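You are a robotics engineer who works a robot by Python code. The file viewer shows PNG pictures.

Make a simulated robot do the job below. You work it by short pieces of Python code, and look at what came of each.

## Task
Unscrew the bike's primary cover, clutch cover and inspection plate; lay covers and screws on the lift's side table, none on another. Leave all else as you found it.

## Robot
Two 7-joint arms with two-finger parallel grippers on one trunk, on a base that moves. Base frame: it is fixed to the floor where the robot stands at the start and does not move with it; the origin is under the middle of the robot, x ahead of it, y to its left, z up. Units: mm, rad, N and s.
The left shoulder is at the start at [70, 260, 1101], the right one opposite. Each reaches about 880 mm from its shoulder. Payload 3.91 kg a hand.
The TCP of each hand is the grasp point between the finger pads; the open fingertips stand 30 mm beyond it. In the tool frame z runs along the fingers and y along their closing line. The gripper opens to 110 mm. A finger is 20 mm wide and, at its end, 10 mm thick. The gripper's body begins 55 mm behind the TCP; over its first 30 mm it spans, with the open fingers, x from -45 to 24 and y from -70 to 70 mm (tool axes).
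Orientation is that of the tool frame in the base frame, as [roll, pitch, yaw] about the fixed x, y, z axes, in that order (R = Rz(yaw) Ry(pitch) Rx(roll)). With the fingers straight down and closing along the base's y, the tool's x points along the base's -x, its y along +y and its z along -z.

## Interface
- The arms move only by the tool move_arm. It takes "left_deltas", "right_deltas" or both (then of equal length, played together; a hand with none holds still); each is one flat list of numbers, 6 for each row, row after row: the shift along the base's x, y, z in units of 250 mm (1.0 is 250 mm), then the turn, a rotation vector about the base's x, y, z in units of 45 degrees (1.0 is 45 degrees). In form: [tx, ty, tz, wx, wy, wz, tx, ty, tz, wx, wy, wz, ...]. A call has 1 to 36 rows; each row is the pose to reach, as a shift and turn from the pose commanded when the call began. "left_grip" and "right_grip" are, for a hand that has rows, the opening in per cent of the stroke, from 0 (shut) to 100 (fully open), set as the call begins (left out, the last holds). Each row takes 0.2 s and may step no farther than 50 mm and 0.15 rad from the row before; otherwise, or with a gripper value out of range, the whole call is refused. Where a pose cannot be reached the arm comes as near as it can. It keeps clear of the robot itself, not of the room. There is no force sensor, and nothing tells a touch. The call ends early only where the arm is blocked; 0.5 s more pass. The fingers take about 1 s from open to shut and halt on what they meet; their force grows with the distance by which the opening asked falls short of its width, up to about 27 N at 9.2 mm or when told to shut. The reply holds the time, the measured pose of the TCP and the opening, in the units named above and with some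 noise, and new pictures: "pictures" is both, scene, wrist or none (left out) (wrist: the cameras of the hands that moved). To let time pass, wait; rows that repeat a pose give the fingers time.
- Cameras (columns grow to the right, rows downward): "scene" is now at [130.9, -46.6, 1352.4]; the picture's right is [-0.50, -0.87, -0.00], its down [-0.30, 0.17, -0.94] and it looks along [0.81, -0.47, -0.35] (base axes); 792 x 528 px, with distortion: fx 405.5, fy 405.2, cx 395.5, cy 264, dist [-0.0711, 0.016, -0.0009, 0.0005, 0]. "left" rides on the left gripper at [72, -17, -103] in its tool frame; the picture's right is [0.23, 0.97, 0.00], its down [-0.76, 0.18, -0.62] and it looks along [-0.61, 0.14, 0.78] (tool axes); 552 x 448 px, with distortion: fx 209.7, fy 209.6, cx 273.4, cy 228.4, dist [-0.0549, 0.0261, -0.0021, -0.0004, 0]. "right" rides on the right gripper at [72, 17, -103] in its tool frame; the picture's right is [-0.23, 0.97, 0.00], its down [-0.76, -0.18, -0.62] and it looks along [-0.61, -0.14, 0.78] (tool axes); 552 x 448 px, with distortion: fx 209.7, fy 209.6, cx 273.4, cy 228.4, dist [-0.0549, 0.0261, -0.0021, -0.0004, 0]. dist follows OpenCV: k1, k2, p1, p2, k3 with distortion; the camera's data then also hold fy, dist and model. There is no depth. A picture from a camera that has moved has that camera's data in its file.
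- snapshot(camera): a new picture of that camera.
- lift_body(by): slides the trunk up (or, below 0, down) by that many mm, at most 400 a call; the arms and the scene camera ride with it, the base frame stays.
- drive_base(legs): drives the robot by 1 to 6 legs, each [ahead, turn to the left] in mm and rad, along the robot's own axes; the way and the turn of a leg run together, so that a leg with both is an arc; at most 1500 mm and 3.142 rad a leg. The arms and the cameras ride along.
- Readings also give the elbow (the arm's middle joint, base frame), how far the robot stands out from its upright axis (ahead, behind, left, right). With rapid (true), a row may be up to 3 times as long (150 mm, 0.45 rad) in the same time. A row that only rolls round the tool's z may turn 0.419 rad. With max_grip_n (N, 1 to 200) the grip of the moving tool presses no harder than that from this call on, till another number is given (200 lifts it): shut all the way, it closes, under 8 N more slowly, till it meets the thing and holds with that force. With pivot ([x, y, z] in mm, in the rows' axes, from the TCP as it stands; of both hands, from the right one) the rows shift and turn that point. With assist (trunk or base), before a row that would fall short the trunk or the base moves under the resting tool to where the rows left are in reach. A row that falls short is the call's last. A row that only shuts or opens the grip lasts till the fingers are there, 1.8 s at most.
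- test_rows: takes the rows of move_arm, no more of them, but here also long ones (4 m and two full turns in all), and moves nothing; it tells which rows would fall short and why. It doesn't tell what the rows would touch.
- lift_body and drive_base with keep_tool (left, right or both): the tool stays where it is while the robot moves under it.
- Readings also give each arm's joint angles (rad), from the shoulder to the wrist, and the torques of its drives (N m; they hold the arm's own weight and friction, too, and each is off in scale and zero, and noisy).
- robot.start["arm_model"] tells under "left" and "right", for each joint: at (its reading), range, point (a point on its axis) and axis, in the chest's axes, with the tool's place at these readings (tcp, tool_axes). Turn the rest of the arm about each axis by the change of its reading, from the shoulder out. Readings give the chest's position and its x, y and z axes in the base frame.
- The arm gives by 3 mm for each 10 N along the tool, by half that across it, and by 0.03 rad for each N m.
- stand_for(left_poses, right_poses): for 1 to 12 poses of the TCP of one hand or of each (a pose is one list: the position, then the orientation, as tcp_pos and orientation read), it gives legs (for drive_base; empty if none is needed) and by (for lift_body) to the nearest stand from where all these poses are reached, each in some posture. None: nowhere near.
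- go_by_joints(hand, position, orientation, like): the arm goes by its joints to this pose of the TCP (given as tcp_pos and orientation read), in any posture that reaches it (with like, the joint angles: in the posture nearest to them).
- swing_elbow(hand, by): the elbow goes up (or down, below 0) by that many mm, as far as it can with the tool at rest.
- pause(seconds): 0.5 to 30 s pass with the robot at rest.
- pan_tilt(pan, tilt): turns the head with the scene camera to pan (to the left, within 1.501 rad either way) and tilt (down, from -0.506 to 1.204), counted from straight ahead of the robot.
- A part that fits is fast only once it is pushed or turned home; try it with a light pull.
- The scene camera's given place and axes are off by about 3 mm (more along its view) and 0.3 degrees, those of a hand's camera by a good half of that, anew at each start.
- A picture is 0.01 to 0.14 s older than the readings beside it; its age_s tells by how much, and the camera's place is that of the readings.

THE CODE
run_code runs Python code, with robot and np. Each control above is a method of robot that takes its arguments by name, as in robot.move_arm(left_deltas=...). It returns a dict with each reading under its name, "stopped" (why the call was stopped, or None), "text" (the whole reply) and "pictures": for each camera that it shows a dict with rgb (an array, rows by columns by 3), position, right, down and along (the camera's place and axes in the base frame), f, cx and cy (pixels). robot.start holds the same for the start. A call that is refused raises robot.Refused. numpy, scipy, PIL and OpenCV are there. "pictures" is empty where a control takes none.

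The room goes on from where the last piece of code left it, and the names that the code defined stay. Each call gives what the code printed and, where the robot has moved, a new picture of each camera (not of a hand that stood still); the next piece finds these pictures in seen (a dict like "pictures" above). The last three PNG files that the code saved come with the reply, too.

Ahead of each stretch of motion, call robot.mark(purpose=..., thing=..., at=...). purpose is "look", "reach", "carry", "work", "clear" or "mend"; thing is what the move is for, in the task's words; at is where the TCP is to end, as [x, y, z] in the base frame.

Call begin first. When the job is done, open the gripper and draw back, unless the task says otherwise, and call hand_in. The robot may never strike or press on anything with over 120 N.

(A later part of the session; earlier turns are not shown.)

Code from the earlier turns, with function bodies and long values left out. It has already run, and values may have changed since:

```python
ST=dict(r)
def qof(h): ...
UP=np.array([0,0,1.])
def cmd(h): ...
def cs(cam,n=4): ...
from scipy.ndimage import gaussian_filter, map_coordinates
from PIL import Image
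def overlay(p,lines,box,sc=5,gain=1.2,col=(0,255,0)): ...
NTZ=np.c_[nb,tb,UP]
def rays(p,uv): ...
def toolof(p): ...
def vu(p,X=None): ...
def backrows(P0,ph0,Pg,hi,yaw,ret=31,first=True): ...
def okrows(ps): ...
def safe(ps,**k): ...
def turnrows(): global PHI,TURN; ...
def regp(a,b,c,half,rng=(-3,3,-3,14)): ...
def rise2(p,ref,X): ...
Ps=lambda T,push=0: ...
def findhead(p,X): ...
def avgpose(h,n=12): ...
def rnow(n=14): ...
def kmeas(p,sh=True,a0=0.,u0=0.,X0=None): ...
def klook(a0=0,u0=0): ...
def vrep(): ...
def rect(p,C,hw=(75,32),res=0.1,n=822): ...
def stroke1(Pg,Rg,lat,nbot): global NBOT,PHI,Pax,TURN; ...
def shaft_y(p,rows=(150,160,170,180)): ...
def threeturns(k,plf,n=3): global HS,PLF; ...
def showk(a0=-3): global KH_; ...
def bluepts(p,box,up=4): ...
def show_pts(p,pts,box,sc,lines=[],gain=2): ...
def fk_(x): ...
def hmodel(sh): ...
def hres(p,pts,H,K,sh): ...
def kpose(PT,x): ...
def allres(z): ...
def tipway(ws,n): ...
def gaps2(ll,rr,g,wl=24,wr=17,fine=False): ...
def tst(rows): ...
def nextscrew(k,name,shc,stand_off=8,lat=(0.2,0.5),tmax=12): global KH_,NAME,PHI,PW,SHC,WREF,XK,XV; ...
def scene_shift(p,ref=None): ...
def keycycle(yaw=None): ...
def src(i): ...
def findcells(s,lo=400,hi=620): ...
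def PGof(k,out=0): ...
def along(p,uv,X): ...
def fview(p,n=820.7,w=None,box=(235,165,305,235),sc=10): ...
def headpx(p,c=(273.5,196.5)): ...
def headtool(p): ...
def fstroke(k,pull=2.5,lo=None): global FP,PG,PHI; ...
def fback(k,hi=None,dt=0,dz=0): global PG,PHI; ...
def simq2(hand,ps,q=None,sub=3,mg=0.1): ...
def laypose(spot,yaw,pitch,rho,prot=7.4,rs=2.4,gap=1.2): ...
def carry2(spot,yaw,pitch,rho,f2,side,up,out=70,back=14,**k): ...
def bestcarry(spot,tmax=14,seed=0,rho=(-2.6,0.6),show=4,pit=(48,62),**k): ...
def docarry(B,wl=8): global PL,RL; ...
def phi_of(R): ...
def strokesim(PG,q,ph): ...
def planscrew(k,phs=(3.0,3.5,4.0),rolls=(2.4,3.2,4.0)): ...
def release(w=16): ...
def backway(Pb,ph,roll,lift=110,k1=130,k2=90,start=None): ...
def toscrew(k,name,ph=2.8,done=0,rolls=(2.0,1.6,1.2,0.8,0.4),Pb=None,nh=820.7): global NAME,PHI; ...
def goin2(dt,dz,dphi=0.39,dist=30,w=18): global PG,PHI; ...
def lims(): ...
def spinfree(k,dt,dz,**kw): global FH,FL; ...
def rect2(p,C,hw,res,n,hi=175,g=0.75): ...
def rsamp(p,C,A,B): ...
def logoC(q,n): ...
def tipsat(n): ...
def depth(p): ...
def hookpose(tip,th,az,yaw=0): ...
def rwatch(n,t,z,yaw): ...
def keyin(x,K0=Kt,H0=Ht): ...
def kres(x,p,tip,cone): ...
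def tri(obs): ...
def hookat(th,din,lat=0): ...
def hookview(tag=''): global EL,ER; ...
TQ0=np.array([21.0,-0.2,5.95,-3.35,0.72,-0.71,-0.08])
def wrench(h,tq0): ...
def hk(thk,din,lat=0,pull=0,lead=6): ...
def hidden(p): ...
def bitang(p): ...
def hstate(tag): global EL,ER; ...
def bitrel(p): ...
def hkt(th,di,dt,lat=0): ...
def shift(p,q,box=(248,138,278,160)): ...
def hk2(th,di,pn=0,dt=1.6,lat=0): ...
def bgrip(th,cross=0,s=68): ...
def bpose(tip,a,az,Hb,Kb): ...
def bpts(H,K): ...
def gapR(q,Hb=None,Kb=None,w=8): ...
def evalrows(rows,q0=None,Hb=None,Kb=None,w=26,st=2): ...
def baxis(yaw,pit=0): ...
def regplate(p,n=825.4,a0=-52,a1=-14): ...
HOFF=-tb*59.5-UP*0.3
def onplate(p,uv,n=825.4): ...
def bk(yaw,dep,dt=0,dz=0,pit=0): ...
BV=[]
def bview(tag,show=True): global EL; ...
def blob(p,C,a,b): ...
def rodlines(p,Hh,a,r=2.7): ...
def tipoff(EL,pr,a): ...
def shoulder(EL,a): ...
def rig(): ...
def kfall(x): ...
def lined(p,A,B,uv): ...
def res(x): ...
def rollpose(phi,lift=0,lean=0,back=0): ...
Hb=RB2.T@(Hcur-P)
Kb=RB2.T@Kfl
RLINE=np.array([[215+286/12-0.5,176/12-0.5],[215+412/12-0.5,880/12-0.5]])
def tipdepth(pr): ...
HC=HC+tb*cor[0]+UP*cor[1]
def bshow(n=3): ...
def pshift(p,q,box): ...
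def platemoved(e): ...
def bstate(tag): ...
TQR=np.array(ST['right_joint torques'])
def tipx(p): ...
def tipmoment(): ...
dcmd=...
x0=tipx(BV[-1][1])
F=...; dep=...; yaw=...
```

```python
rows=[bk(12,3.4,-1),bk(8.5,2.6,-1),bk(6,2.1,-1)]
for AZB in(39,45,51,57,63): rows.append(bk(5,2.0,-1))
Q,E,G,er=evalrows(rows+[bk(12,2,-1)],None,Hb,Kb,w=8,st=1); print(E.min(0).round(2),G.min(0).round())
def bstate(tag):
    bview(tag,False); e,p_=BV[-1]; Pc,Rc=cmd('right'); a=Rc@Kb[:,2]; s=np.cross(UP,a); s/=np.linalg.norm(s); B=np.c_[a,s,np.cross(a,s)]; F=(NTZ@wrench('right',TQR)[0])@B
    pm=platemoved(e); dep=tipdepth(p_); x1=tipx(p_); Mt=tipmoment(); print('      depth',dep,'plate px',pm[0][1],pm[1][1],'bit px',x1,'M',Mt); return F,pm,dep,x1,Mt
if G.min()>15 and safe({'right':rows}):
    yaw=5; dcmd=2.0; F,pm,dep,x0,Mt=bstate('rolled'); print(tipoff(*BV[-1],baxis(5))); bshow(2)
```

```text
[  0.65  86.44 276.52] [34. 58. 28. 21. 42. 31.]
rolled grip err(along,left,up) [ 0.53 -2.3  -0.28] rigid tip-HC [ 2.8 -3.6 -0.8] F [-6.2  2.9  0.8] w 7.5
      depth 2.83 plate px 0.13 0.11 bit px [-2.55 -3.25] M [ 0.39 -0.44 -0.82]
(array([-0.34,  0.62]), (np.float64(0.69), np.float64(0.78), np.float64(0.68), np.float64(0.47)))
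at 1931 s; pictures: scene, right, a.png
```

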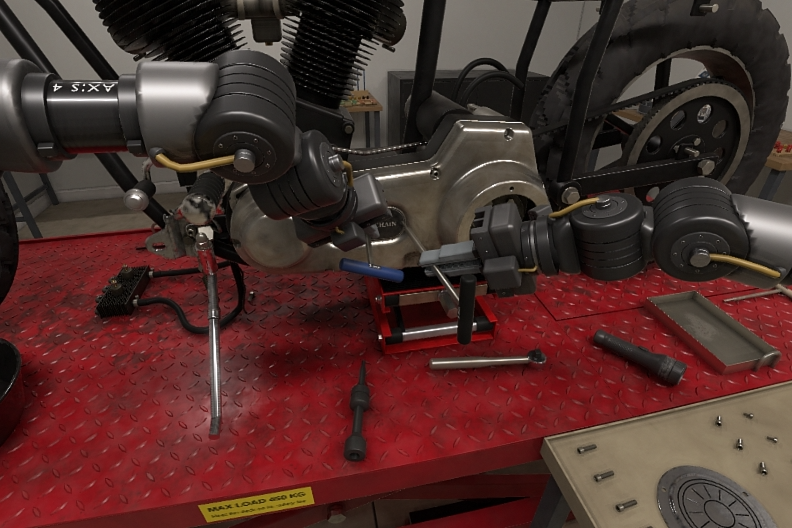

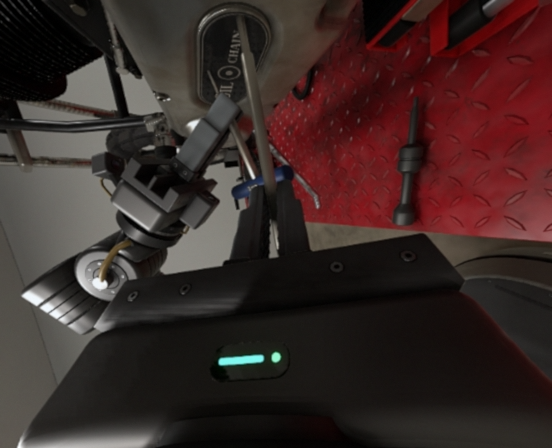

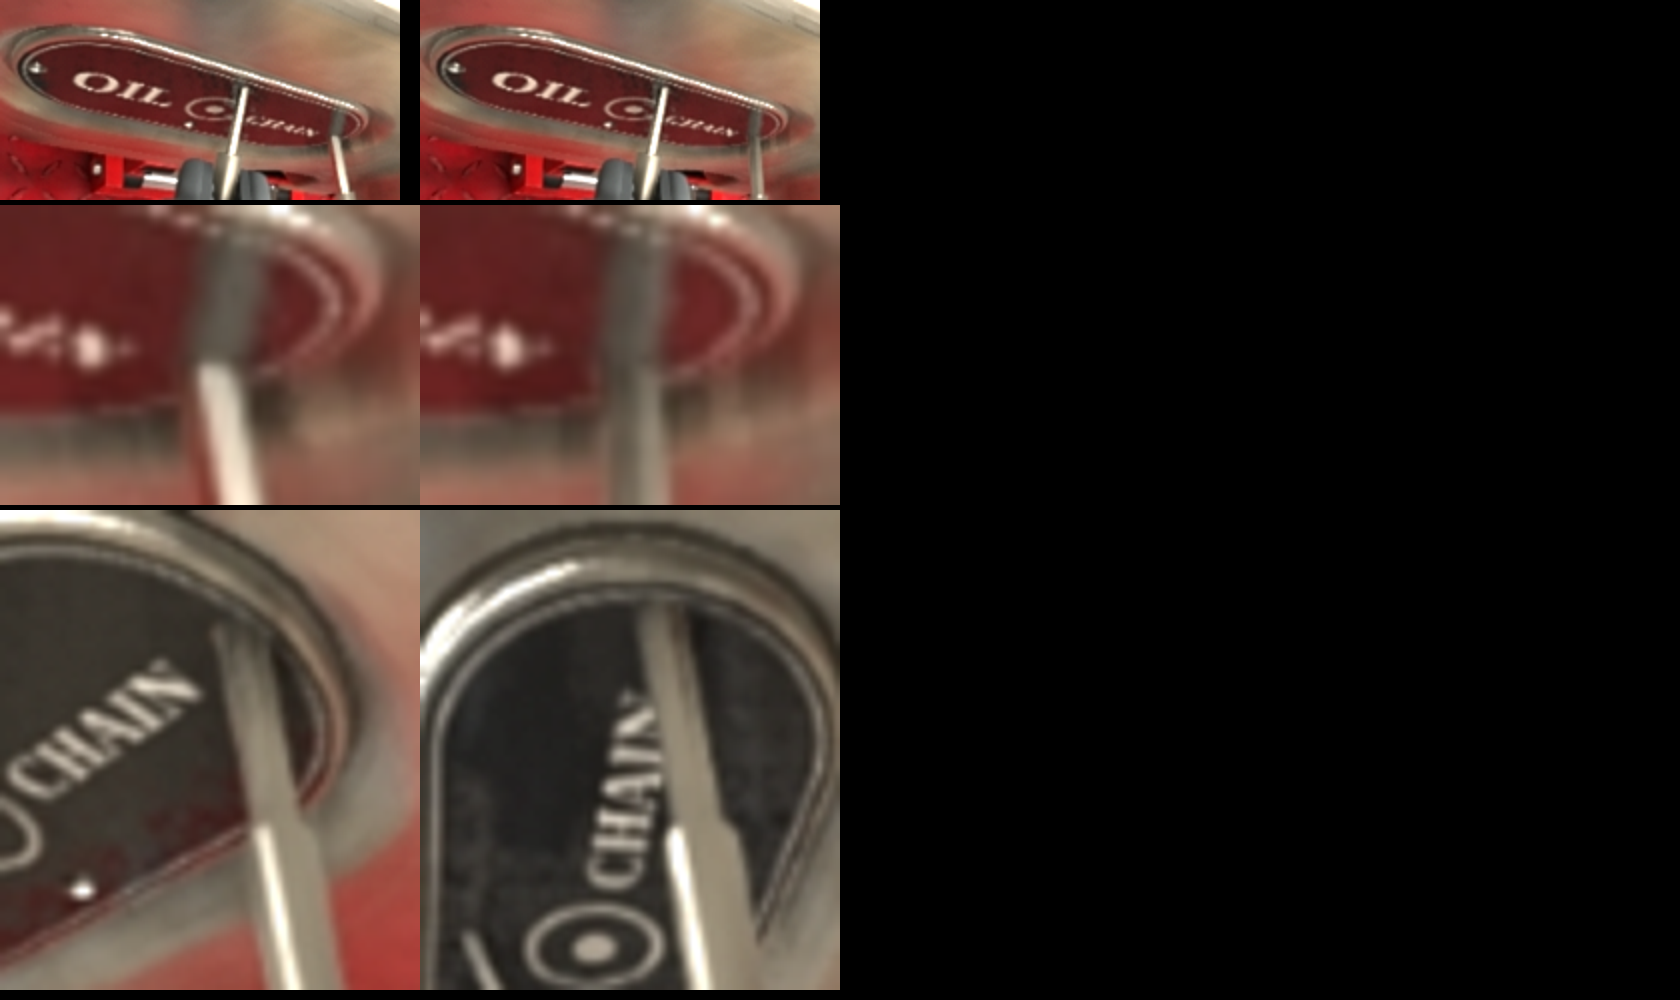

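```python
TQR=np.array(ST['right_joint torques']); ELref,PRref=BV[-1]
for it in range(10):
    yaw+=0.8; safe({'right':[bk(yaw,dcmd,-0.6)]}); F,pm,dep,x1,Mt=bstate('yaw %.1f'%yaw)
    if F[1]<-2.6 or Mt[2]>0.6 or pm[0][1]>1.5 or abs(ST['right_gripper_width']-7.45)>0.25 or dep<1.4: break
bshow(4)
```

```text
yaw 5.8 grip err(along,left,up) [ 1.46 -2.75 -0.35] rigid tip-HC [ 3.8 -3.8 -1.2] F [-0.5  0.2 -0.7] w 7.5
      depth 2.62 plate px 0.21 0.28 bit px [-2.6 -3.3] M [ 0.31 -0.16  0.32]
yaw 6.6 grip err(along,left,up) [ 0.26 -1.43  0.52] rigid tip-HC [ 2.5 -2.7 -0.1] F [-0.6  1.   0.3] w 7.4
      depth 2.44 plate px 0.28 0.34 bit px [-2.7 -3.4] M [0.04 0.06 0.14]
yaw 7.4 grip err(along,left,up) [-0.16 -3.5   0.37] rigid tip-HC [ 2.3 -3.9 -0.6] F [1.9 0.2 0.3] w 7.4
      depth 2.83 plate px 0.19 0.25 bit px [-2.5 -3.3] M [0.1  0.03 0.17]
yaw 8.2 grip err(along,left,up) [ 0.26 -2.5   1.17] rigid tip-HC [ 2.7 -3.6  0.3] F [2.6 3.  0.1] w 7.4
      depth 1.96 plate px 0.19 0.24 bit px [-2.55 -3.3 ] M [-0.17  0.23 -0.14]
yaw 9.0 grip err(along,left,up) [ 0.5  -1.86  0.08] rigid tip-HC [ 2.8 -2.7 -0.6] F [0.4 1.3 1.3] w 7.4
      depth 2.03 plate px 0.08 0.11 bit px [-2.5  -3.25] M [0.06 0.09 0.03]
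yaw 9.8 grip err(along,left,up) [ 0.07 -2.86 -0.68] rigid tip-HC [ 2.6 -3.4 -1.7] F [2.7 3.2 0.4] w 7.5
      depth 2.33 plate px 0.07 0.05 bit px [-2.35 -3.15] M [-0.18  0.06 -0.52]
yaw 10.6 grip err(along,left,up) [ 0.32 -2.96  0.58] rigid tip-HC [ 3.  -4.4 -0.5] F [-1.2  0.3  1.1] w 7.5
      depth 1.94 plate px 0.25 0.28 bit px [-2.4 -3.1] M [-0.03  0.14  0.15]
yaw 11.4 grip err(along,left,up) [-0.39 -3.13  0.28] rigid tip-HC [ 2.3 -3.8  0. ] F [0.4 0.1 1.6] w 7.5
      depth 2.01 plate px 0.29 0.38 bit px [-2.2 -2.9] M [-0.08  0.4   0.42]
yaw 12.2 grip err(along,left,up) [ 1.2  -1.66 -0.37] rigid tip-HC [ 3.7 -2.5 -1.2] F [-1.8  0.2  1.3] w 7.5
      depth 1.57 plate px 0.17 0.32 bit px [-2.3 -2.9] M [-0.01  0.15  0.13]
yaw 13.0 grip err(along,left,up) [ 0.02 -0.96  0.63] rigid tip-HC [ 2.4 -2.1 -0.5] F [ 0.5 -1.1  0.9] w 7.5
      depth 1.82 plate px -0.0 0.01 bit px [-2.25 -2.9 ] M [0.05 0.1  0.36]
at 1937 s; pictures: scene, right, a.png
```

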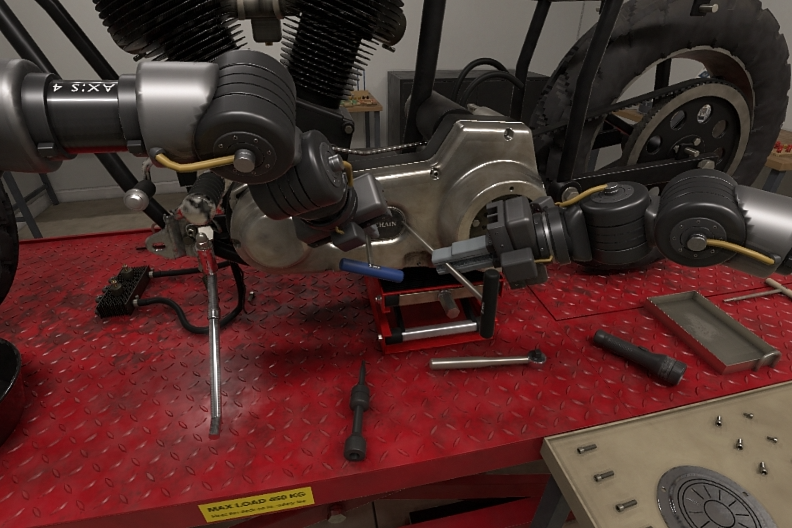

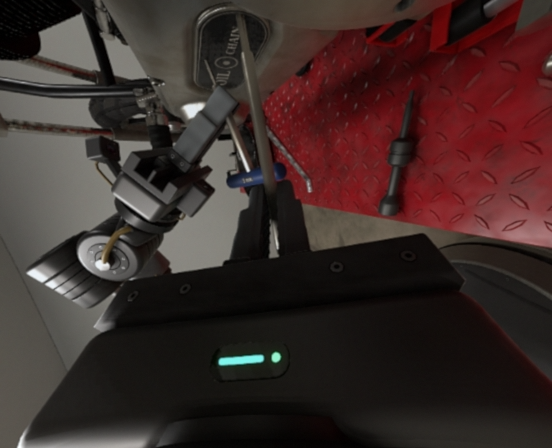

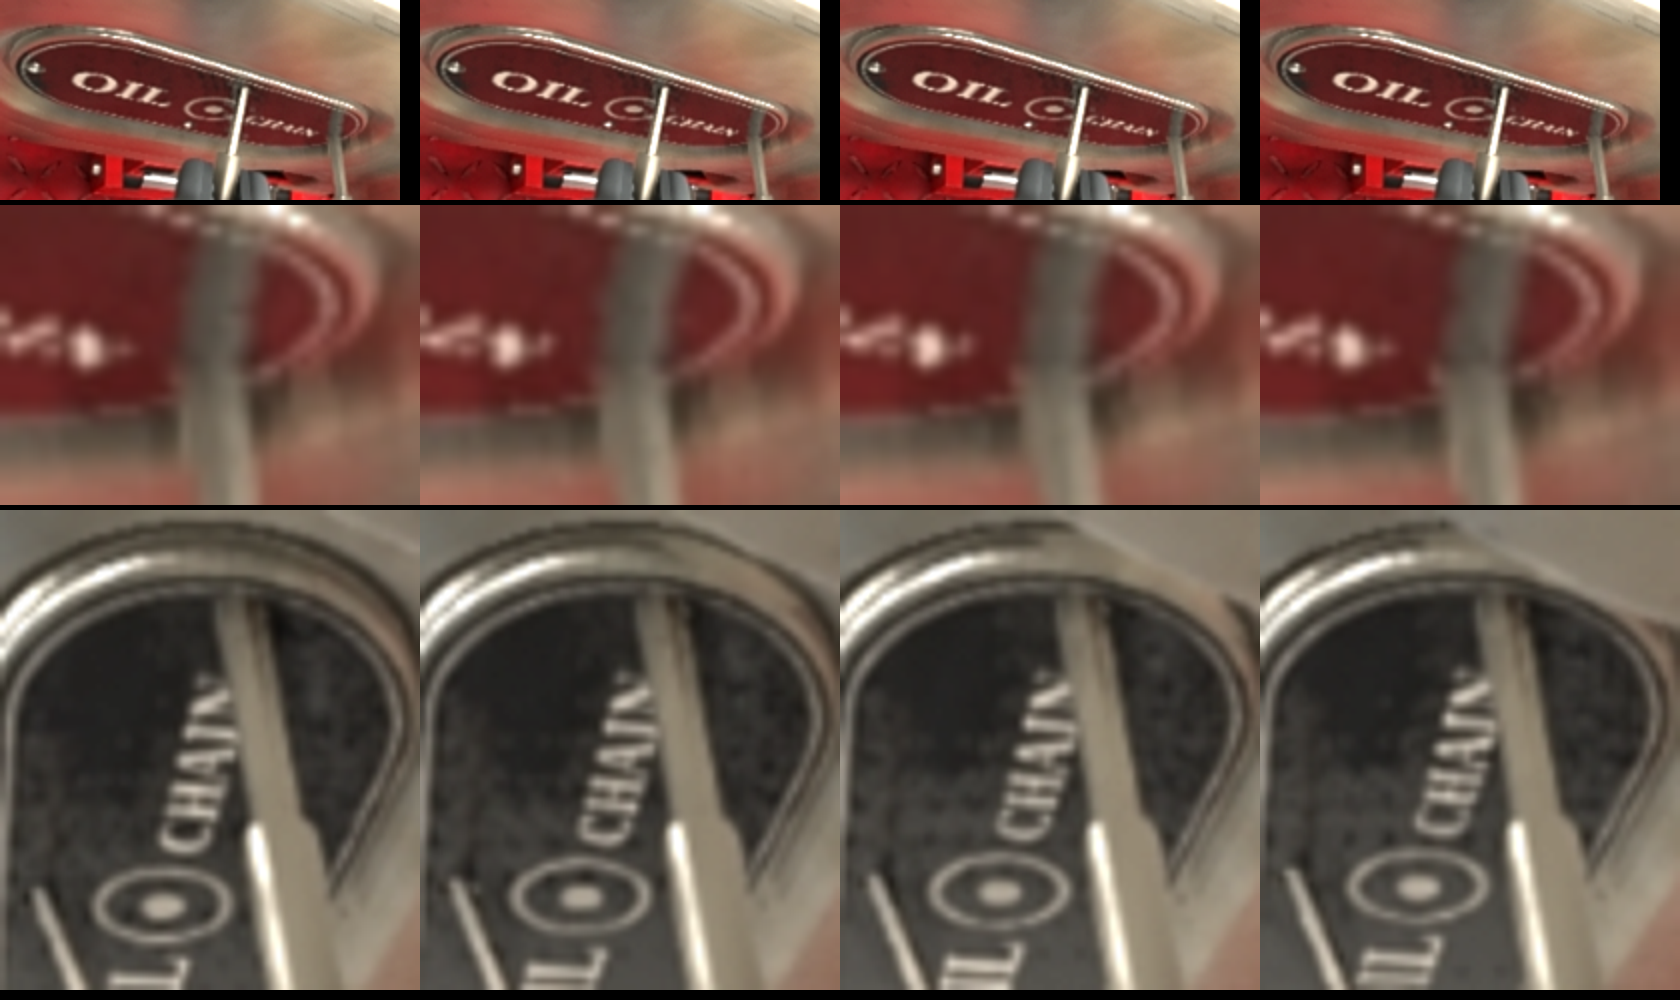

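```python
def depth2(pr):
    CR,sR=regplate(pr,828.1,-32,11); Pt,Rt=toolof(pr); o=np.array(pr['position']); A=Pt+Rt@Hb; k=Rt@Kb[:,2]
    def s_of(r): return np.linalg.lstsq(np.c_[k,-r],o-A,rcond=None)[0][0]
    r=CR+HOFF-o; return round(float(s_of(rays(pr,RLINE[:1])[0])-s_of(r/np.linalg.norm(r))),2)
def depthL(e,yaw):
    """depth from the left camera: the end of the shaft's bright streak"""
    return shoulder(e,baxis(yaw))
print([(depth2(b[1])) for b in BV[-11:]],[depthL(b[0],y) for b,y in zip(BV[-11:],5+0.8*np.arange(11))])
TQR=np.array(ST['right_joint torques'])
for dcmd in(3.2,4.4):
    safe({'right':[bk(yaw,dcmd,-0.6)]}); F,pm,dep,x1,Mt=bstate('in %.1f'%dcmd); print('      ',depth2(BV[-1][1]),depthL(BV[-1][0],yaw))
    if F[0]>5.5 or dep>3.6: break
I=Image.new('RGB',(1680,840))
for k,(e,_) in enumerate(BV[-3:]): I.paste(overlay(e,[],(304,152,344,212),14,gain=1.7),(560*k,0))
I.save('a.png')
```

```text
[2.71, 2.45, 2.41, 2.87, 1.84, 1.96, 2.43, 1.85, 2.03, 1.46, 1.93] [24.8, 25.3, 25.6, 25.4, 25.8, 25.8, 25.6, 25.6, 25.6, 25.6, 25.7]
in 3.2 grip err(along,left,up) [-0.73 -0.44 -0.88] rigid tip-HC [ 2.6 -1.  -1.7] F [4.9 1.5 0.7] w 7.4
      depth 1.46 plate px 0.52 0.69 bit px [-2.5 -3.1] M [-0.41  0.45  0.04]
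       1.44 26.0
in 4.4 grip err(along,left,up) [-2.5  -2.62  0.69] rigid tip-HC [ 2.5 -2.9 -0.5] F [9.7 3.1 0.3] w 7.4
      depth 1.4 plate px 0.69 0.89 bit px [-2.55 -3.15] M [-0.35  0.24 -0.33]
       1.42 26.1
at 1939 s; pictures: scene, a.png
```

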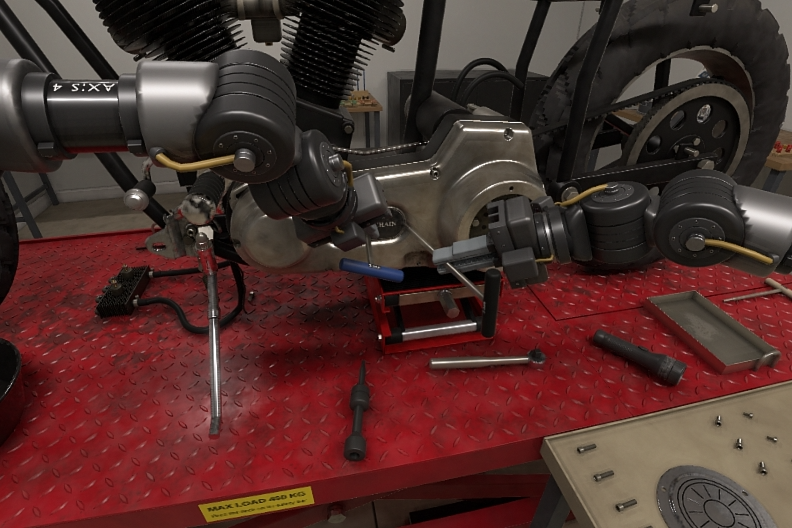

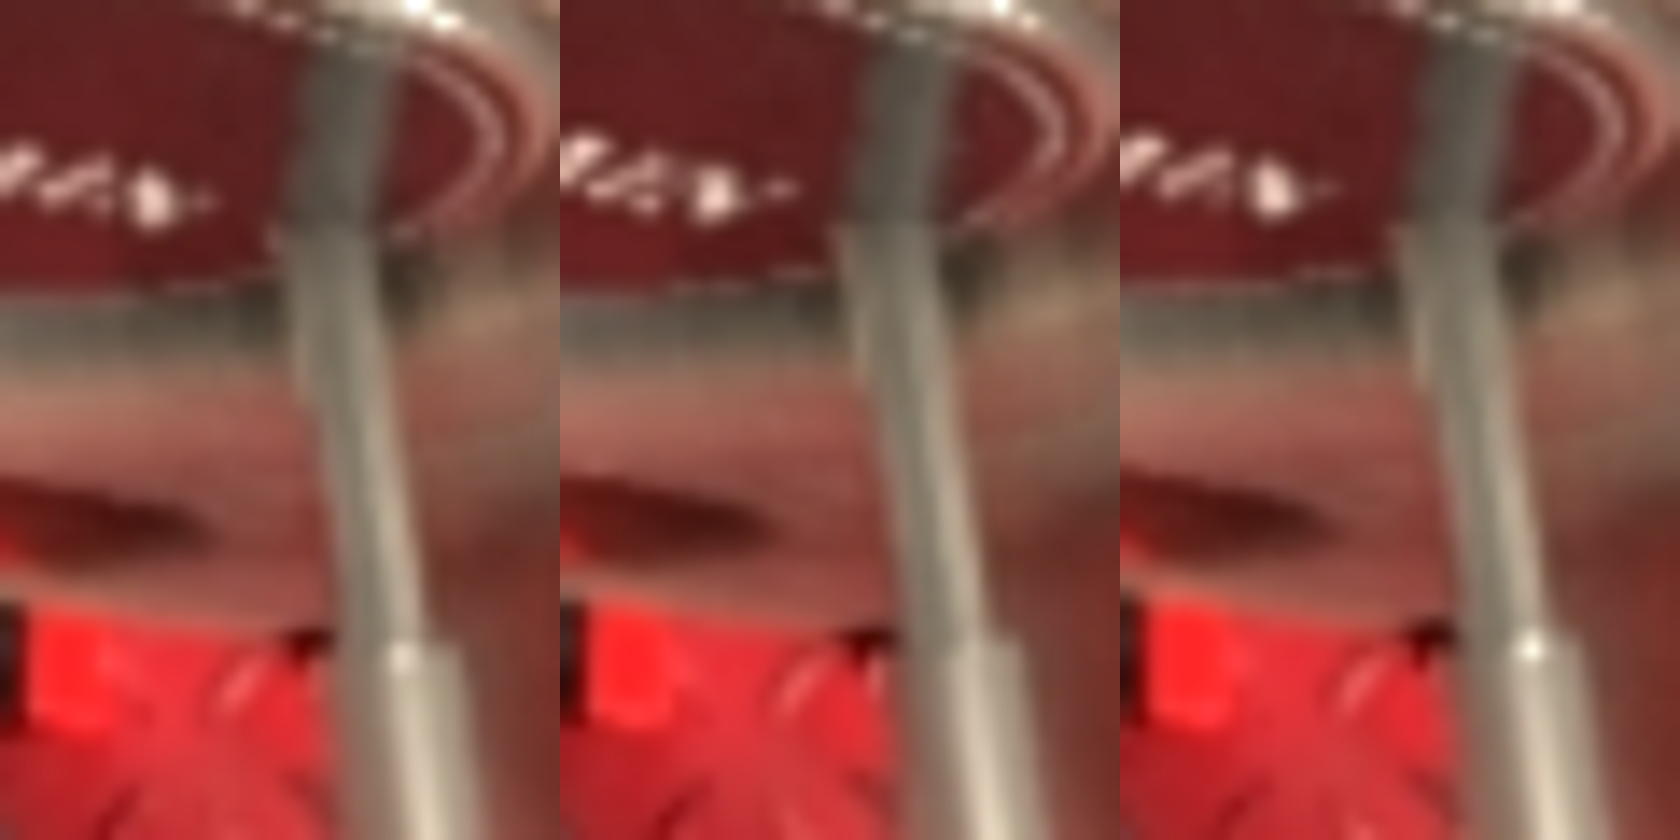

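```python
safe({'right':[bk(10,3.2,-0.3),bk(7,3.2,-0.3),bk(4.5,3.3,-0.3),bk(3.5,3.4,-0.3),bk(4.3,3.4,-0.3)]}); yaw=4.3; dcmd=3.4; F,pm,dep,x1,Mt=bstate('in'); print('      ',depthL(BV[-1][0],yaw))
TQR=np.array(ST['right_joint torques']); ELref,PRref=BV[-1]
if dep>2.9:
  for it in range(8):
    yaw+=0.8; safe({'right':[bk(yaw,dcmd,-0.3)]}); F,pm,dep,x1,Mt=bstate('yaw %.1f'%yaw); print('      ',depthL(BV[-1][0],yaw))
    if F[1]<-2.8 or Mt[2]>0.65 or pm[0][1]>1.5 or abs(ST['right_gripper_width']-7.45)>0.25 or dep<1.7: break
bshow(4)
```

```text
in grip err(along,left,up) [ 0.6  -0.83  1.21] rigid tip-HC [ 4.1 -1.6  0.2] F [ 6.   2.3 -0.1] w 7.4
      depth 2.73 plate px -0.27 -0.32 bit px [-2.75 -3.35] M [ 0.07 -0.07 -0.17]
       24.8
at 1940 s; pictures: scene, right, a.png
```

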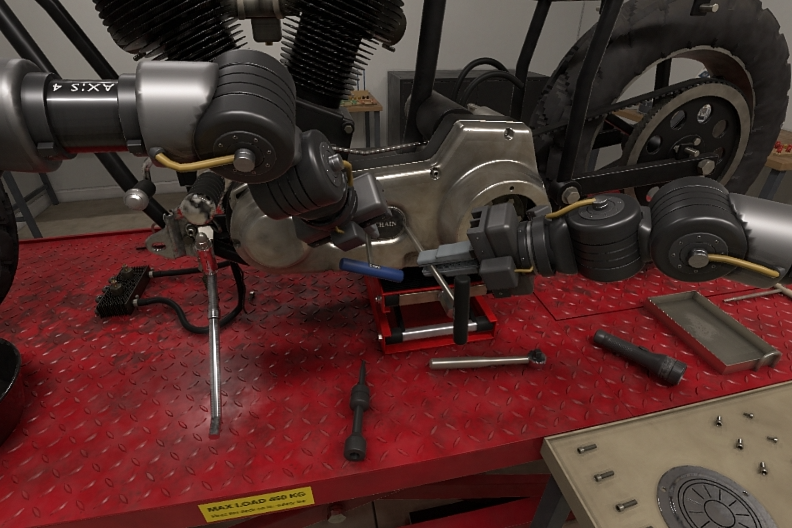

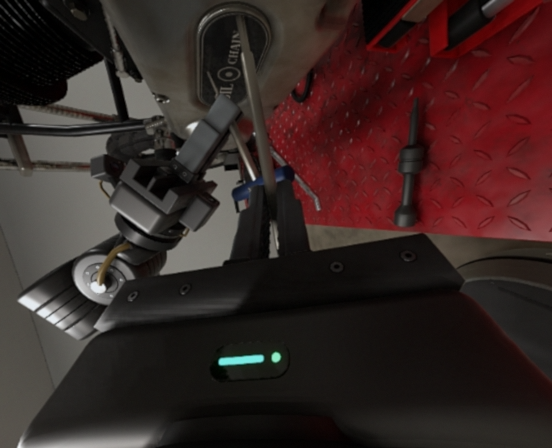

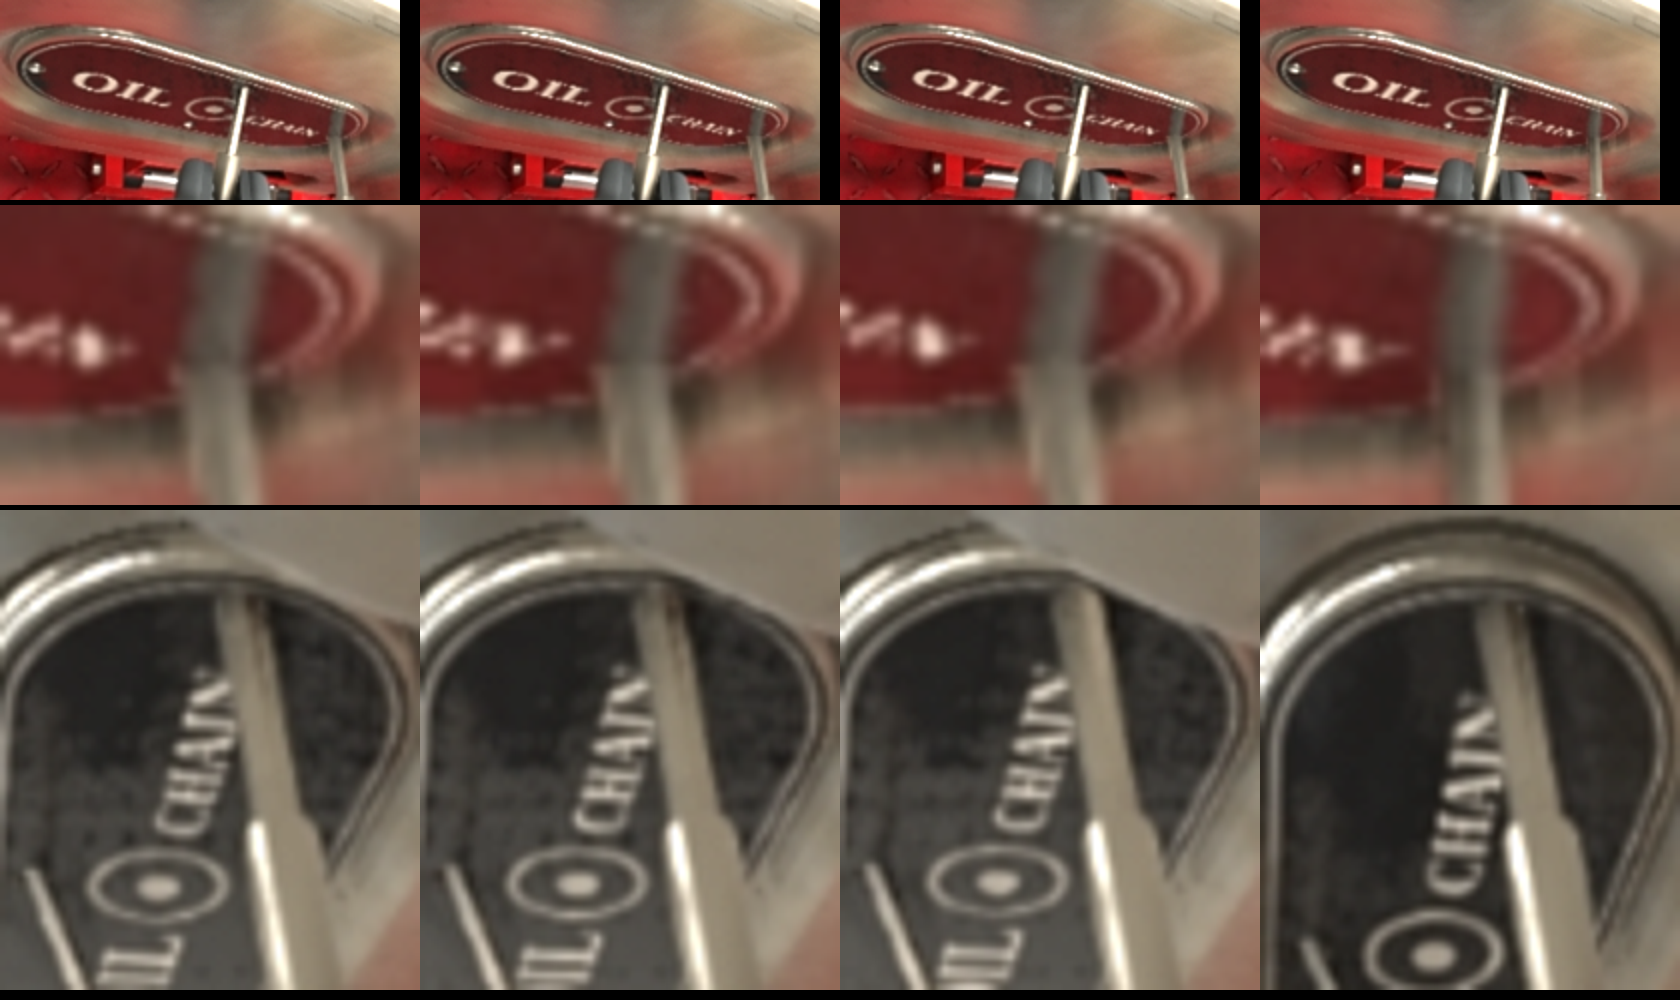

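```python
dcmd=3.2
for it in range(8):
    yaw+=0.9; safe({'right':[bk(yaw,dcmd,-0.6)]}); F,pm,dep,x1,Mt=bstate('yaw %.1f'%yaw); print('      ',depthL(BV[-1][0],yaw),np.round(np.array(ST['right_joint torques'])-TQR,2))
    if F[1]<-3.5 or Mt[2]>0.7 or pm[0][1]>1.5 or abs(ST['right_gripper_width']-7.45)>0.25 or dep<1.6: break
bshow(4)
```

```text
yaw 5.2 grip err(along,left,up) [ 0.53 -2.11  0.73] rigid tip-HC [ 3.9 -2.4 -0.1] F [-0.7  0.3  0.8] w 7.4
      depth 2.8 plate px 0.56 0.73 bit px [-2.8  -3.25] M [-0.19  0.3  -0.03]
       24.8 [ 0.68 -0.42  0.1   0.2  -0.09  0.21  0.08]
yaw 6.1 grip err(along,left,up) [ 1.6  -2.25 -0.7 ] rigid tip-HC [ 5.1 -2.9 -1.1] F [-4.6  0.3  0.2] w 7.4
      depth 2.64 plate px 0.36 0.47 bit px [-2.7  -3.25] M [ 0.06  0.   -0.07]
       23.2 [ 0.16 -0.28 -0.18  1.64 -0.01  0.76  0.02]
yaw 7.0 grip err(along,left,up) [ 0.47 -2.37 -0.03] rigid tip-HC [ 4.  -3.2 -0.7] F [-7.6  0.  -0.8] w 7.4
      depth 2.89 plate px 0.02 0.01 bit px [-2.6 -3.2] M [ 0.07 -0.22 -0.39]
       24.8 [-0.73  0.25 -0.53  2.57 -0.48  0.78  0.08]
yaw 7.9 grip err(along,left,up) [-0.41 -2.26  0.47] rigid tip-HC [ 3.1 -2.9 -0.2] F [-4.5  0.9 -0.3] w 7.4
      depth 3.02 plate px 0.22 0.23 bit px [-2.5 -3.2] M [-0.24  0.23 -0.12]
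       24.9 [ 0.01 -0.98 -0.62  1.72 -0.64  0.97  0.11]
yaw 8.8 grip err(along,left,up) [ 1.   -1.18 -1.29] rigid tip-HC [ 4.4 -1.8 -2.1] F [-5.8 -3.1  0.4] w 7.5
      depth 1.87 plate px -0.09 -0.15 bit px [-2.05 -2.85] M [0.11 0.09 0.57]
       24.9 [-0.26  1.54 -0.19  0.7  -0.39  0.81  0.02]
yaw 9.7 grip err(along,left,up) [ 0.47 -0.38 -1.66] rigid tip-HC [ 3.8 -0.9 -2.4] F [-2.8 -5.3  1.3] w 7.5
      depth 0.96 plate px -0.42 -0.55 bit px [-2.7  -2.95] M [-0.22  0.29  0.89]
       24.1 [ 0.82  2.46 -0.05 -1.09 -0.54  0.07 -0.07]
at 1944 s; pictures: scene, right, a.png
```

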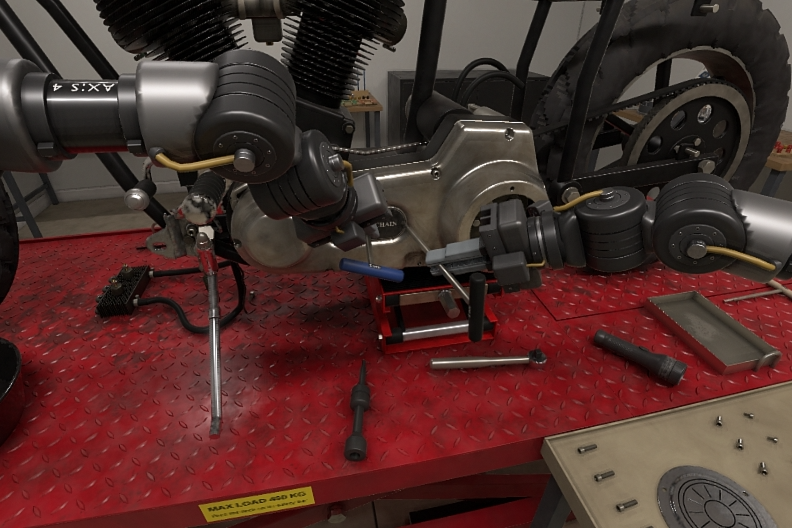

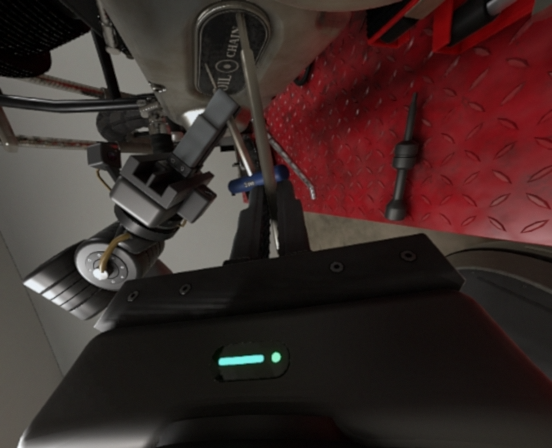

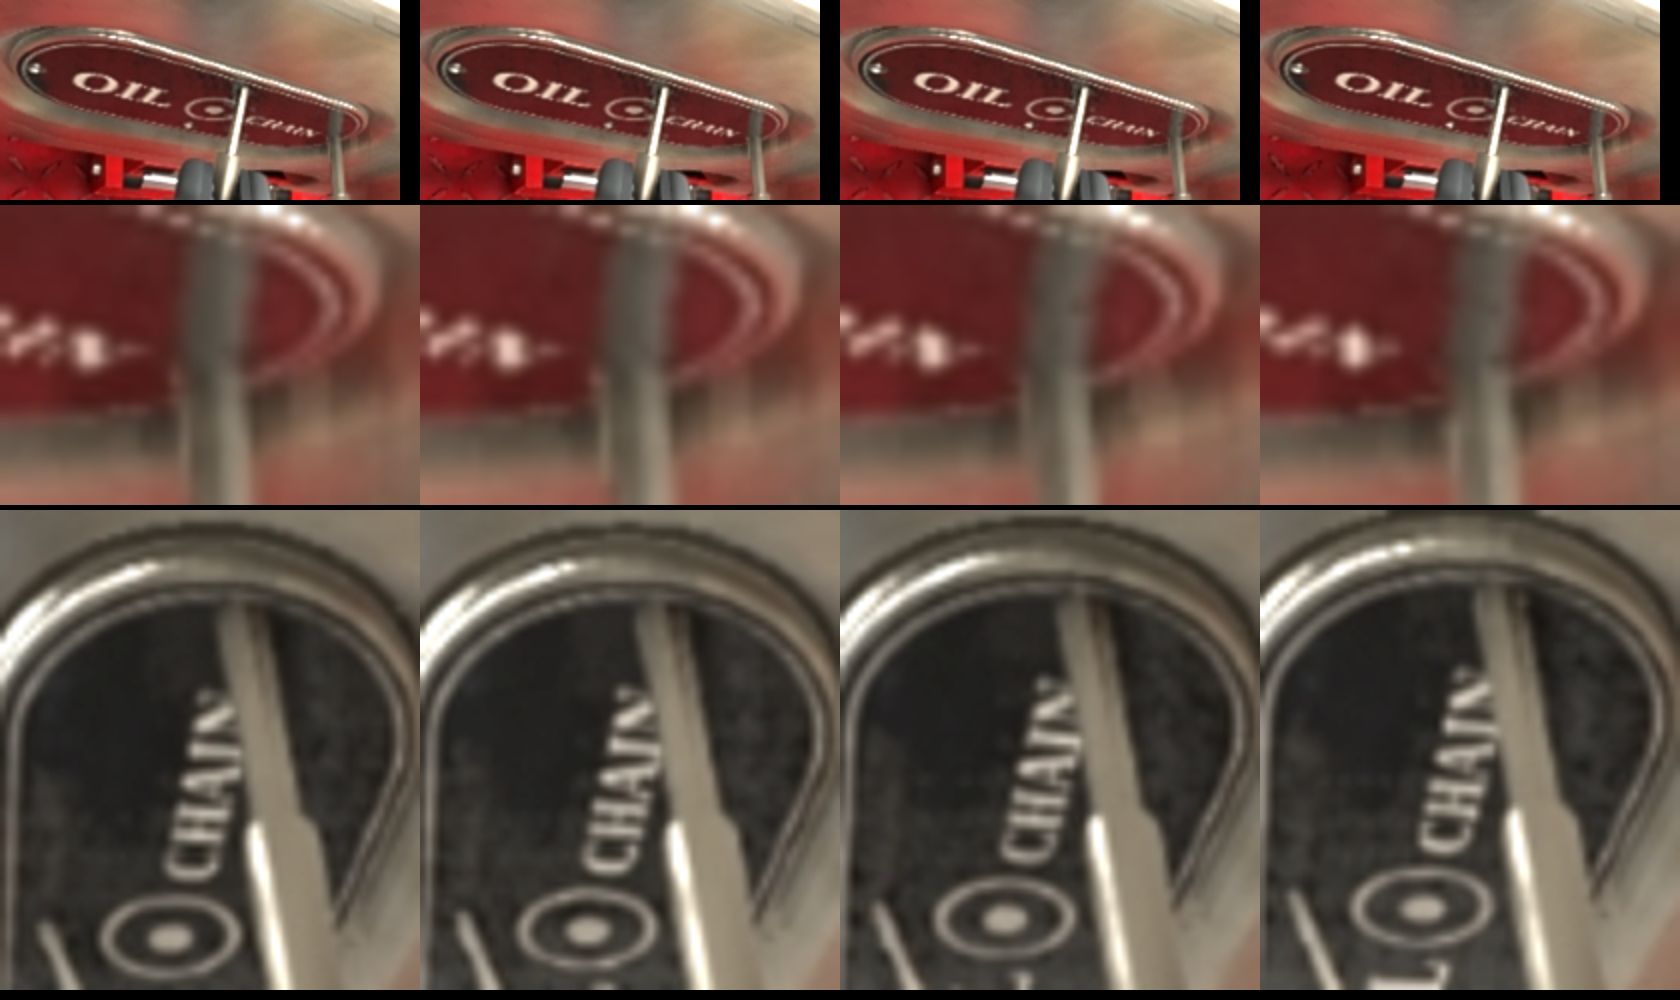

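```python
robot.mark(purpose='work',thing='pull the inspection plate out with the cocked 5 mm key',at=[float(v) for v in bk(yaw,-5)[0]])
for dcmd in(1.5,0,-1.5,-3,-4.2,-5.4):
    safe({'right':[bk(yaw,dcmd,-0.6)]}); F,pm,dep,x1,Mt=bstate('pull %.1f'%dcmd); sL=depthL(BV[-1][0],yaw); print('      ',sL,np.round(np.array(ST['right_joint torques'])-TQR,2))
    if pm[0][1]>1.6 or pm[1][1]>1.8 or abs(ST['right_gripper_width']-7.45)>0.3 or sL>26.4 or F[0]<-36: break
bshow(4)
```

```text
pull 1.5 grip err(along,left,up) [ 2.24 -0.26 -1.62] rigid tip-HC [ 3.8 -0.7 -2.4] F [-10.4  -4.6   1.5] w 7.5
      depth 0.64 plate px -0.97 -1.09 bit px [-2.6 -2.9] M [-0.14  0.07  0.3 ]
       23.6 [ 0.67  2.96 -0.01  1.53 -0.64  0.73 -0.04]
pull 0.0 grip err(along,left,up) [-0.27 -2.53  1.48] rigid tip-HC [ 0.1 -2.5  1.1] F [-4.3 -1.3 -0.8] w 7.4
      depth 1.82 plate px 7.63 4.42 bit px [-3.05 -3.5 ] M [ 0.12 -0.2  -0.24]
       24.6 [-0.67  1.38 -0.56  0.92 -0.47  0.05  0.13]
at 1945 s; pictures: scene, right, a.png
```

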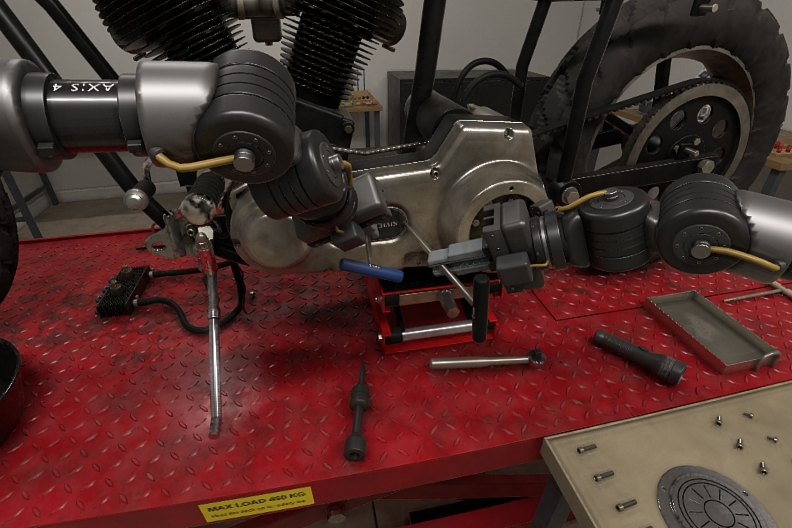

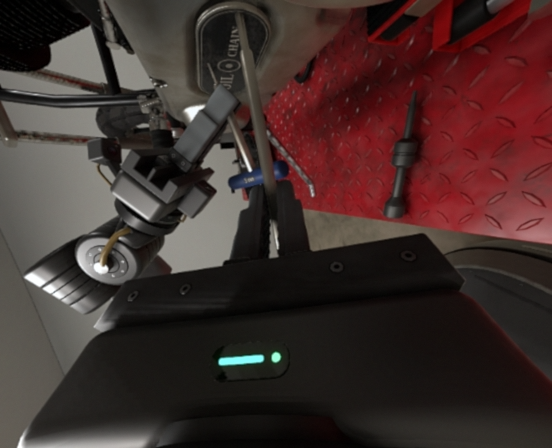

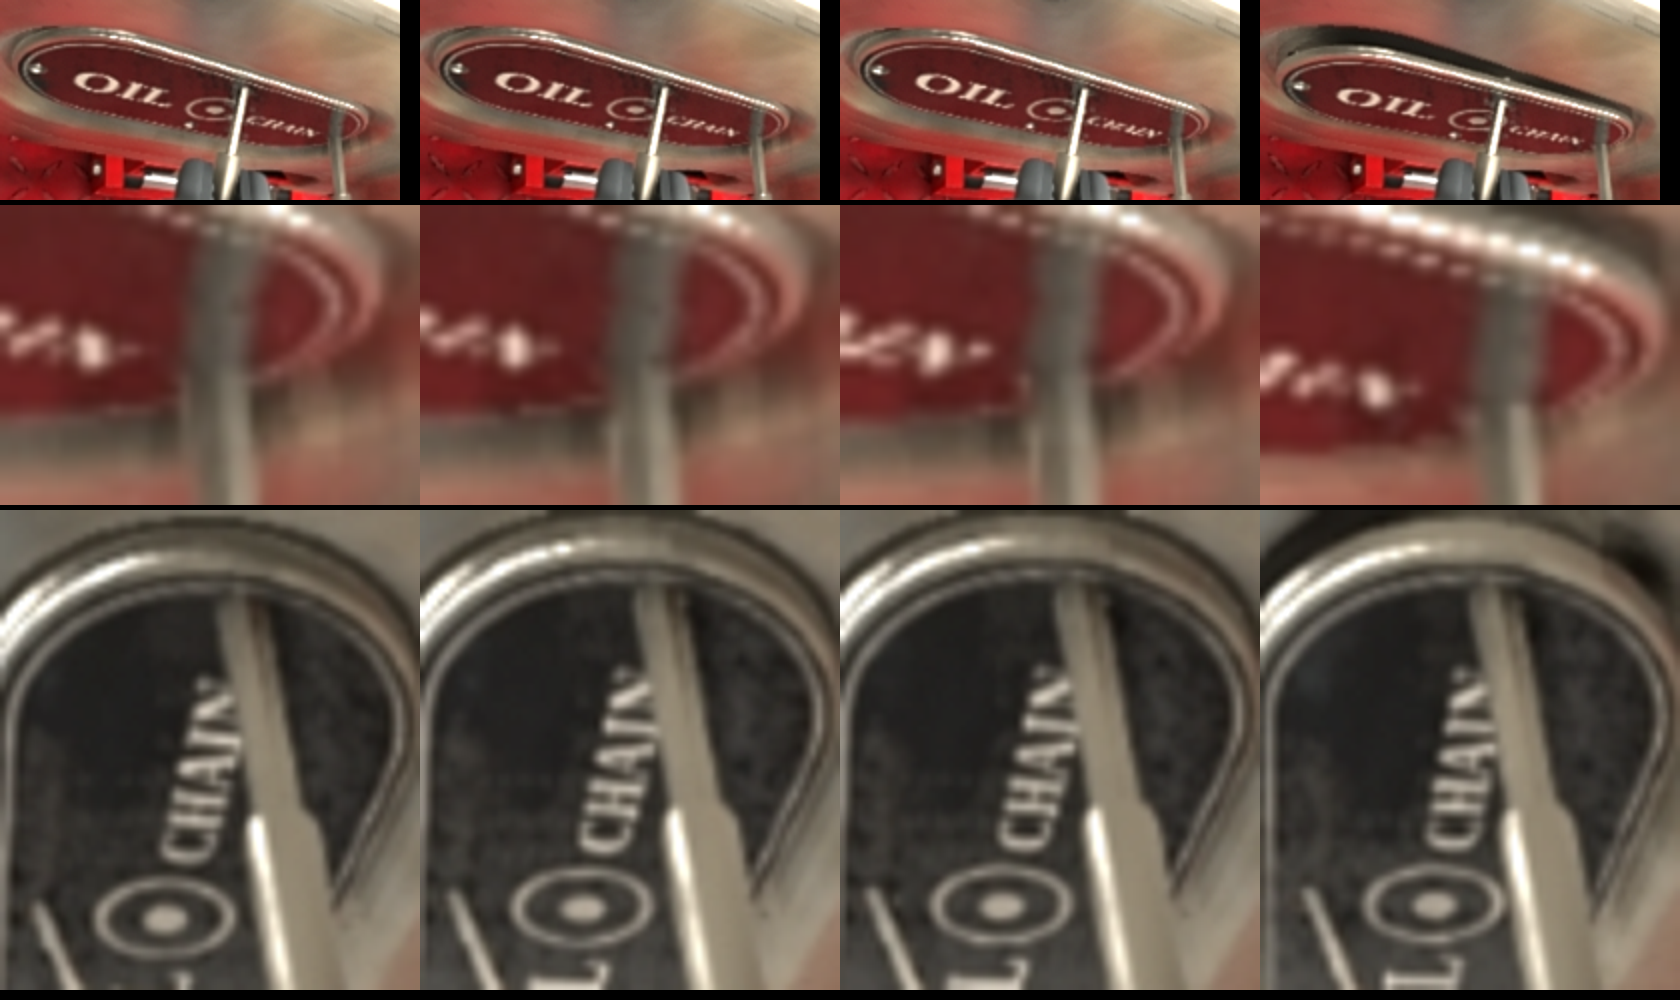

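```python
EL=cs('left',16); pr=cs('right',16); pS=cs('scene',8)
I=Image.new('RGB',(1680,1080)); I.paste(overlay(ELref,[],(155,90,365,205),4,gain=1.7),(0,0)); I.paste(overlay(EL,[],(155,90,365,205),4,gain=1.7),(840,0))
I.paste(overlay(PRref,[],(180,0,290,120),5,gain=2),(0,470)); I.paste(overlay(pr,[],(180,0,290,120),5,gain=2),(555,470)); I.paste(overlay(pS,[],(345,185,425,270),7,gain=1.5),(1115,470)); I.save('a.png')
print(wrench('left',TQ0))
```

```text
(array([-1.6,  0.6,  1.2]), array([-0.05, -0.17,  0.12]))
at 1945 s; pictures: a.png
```

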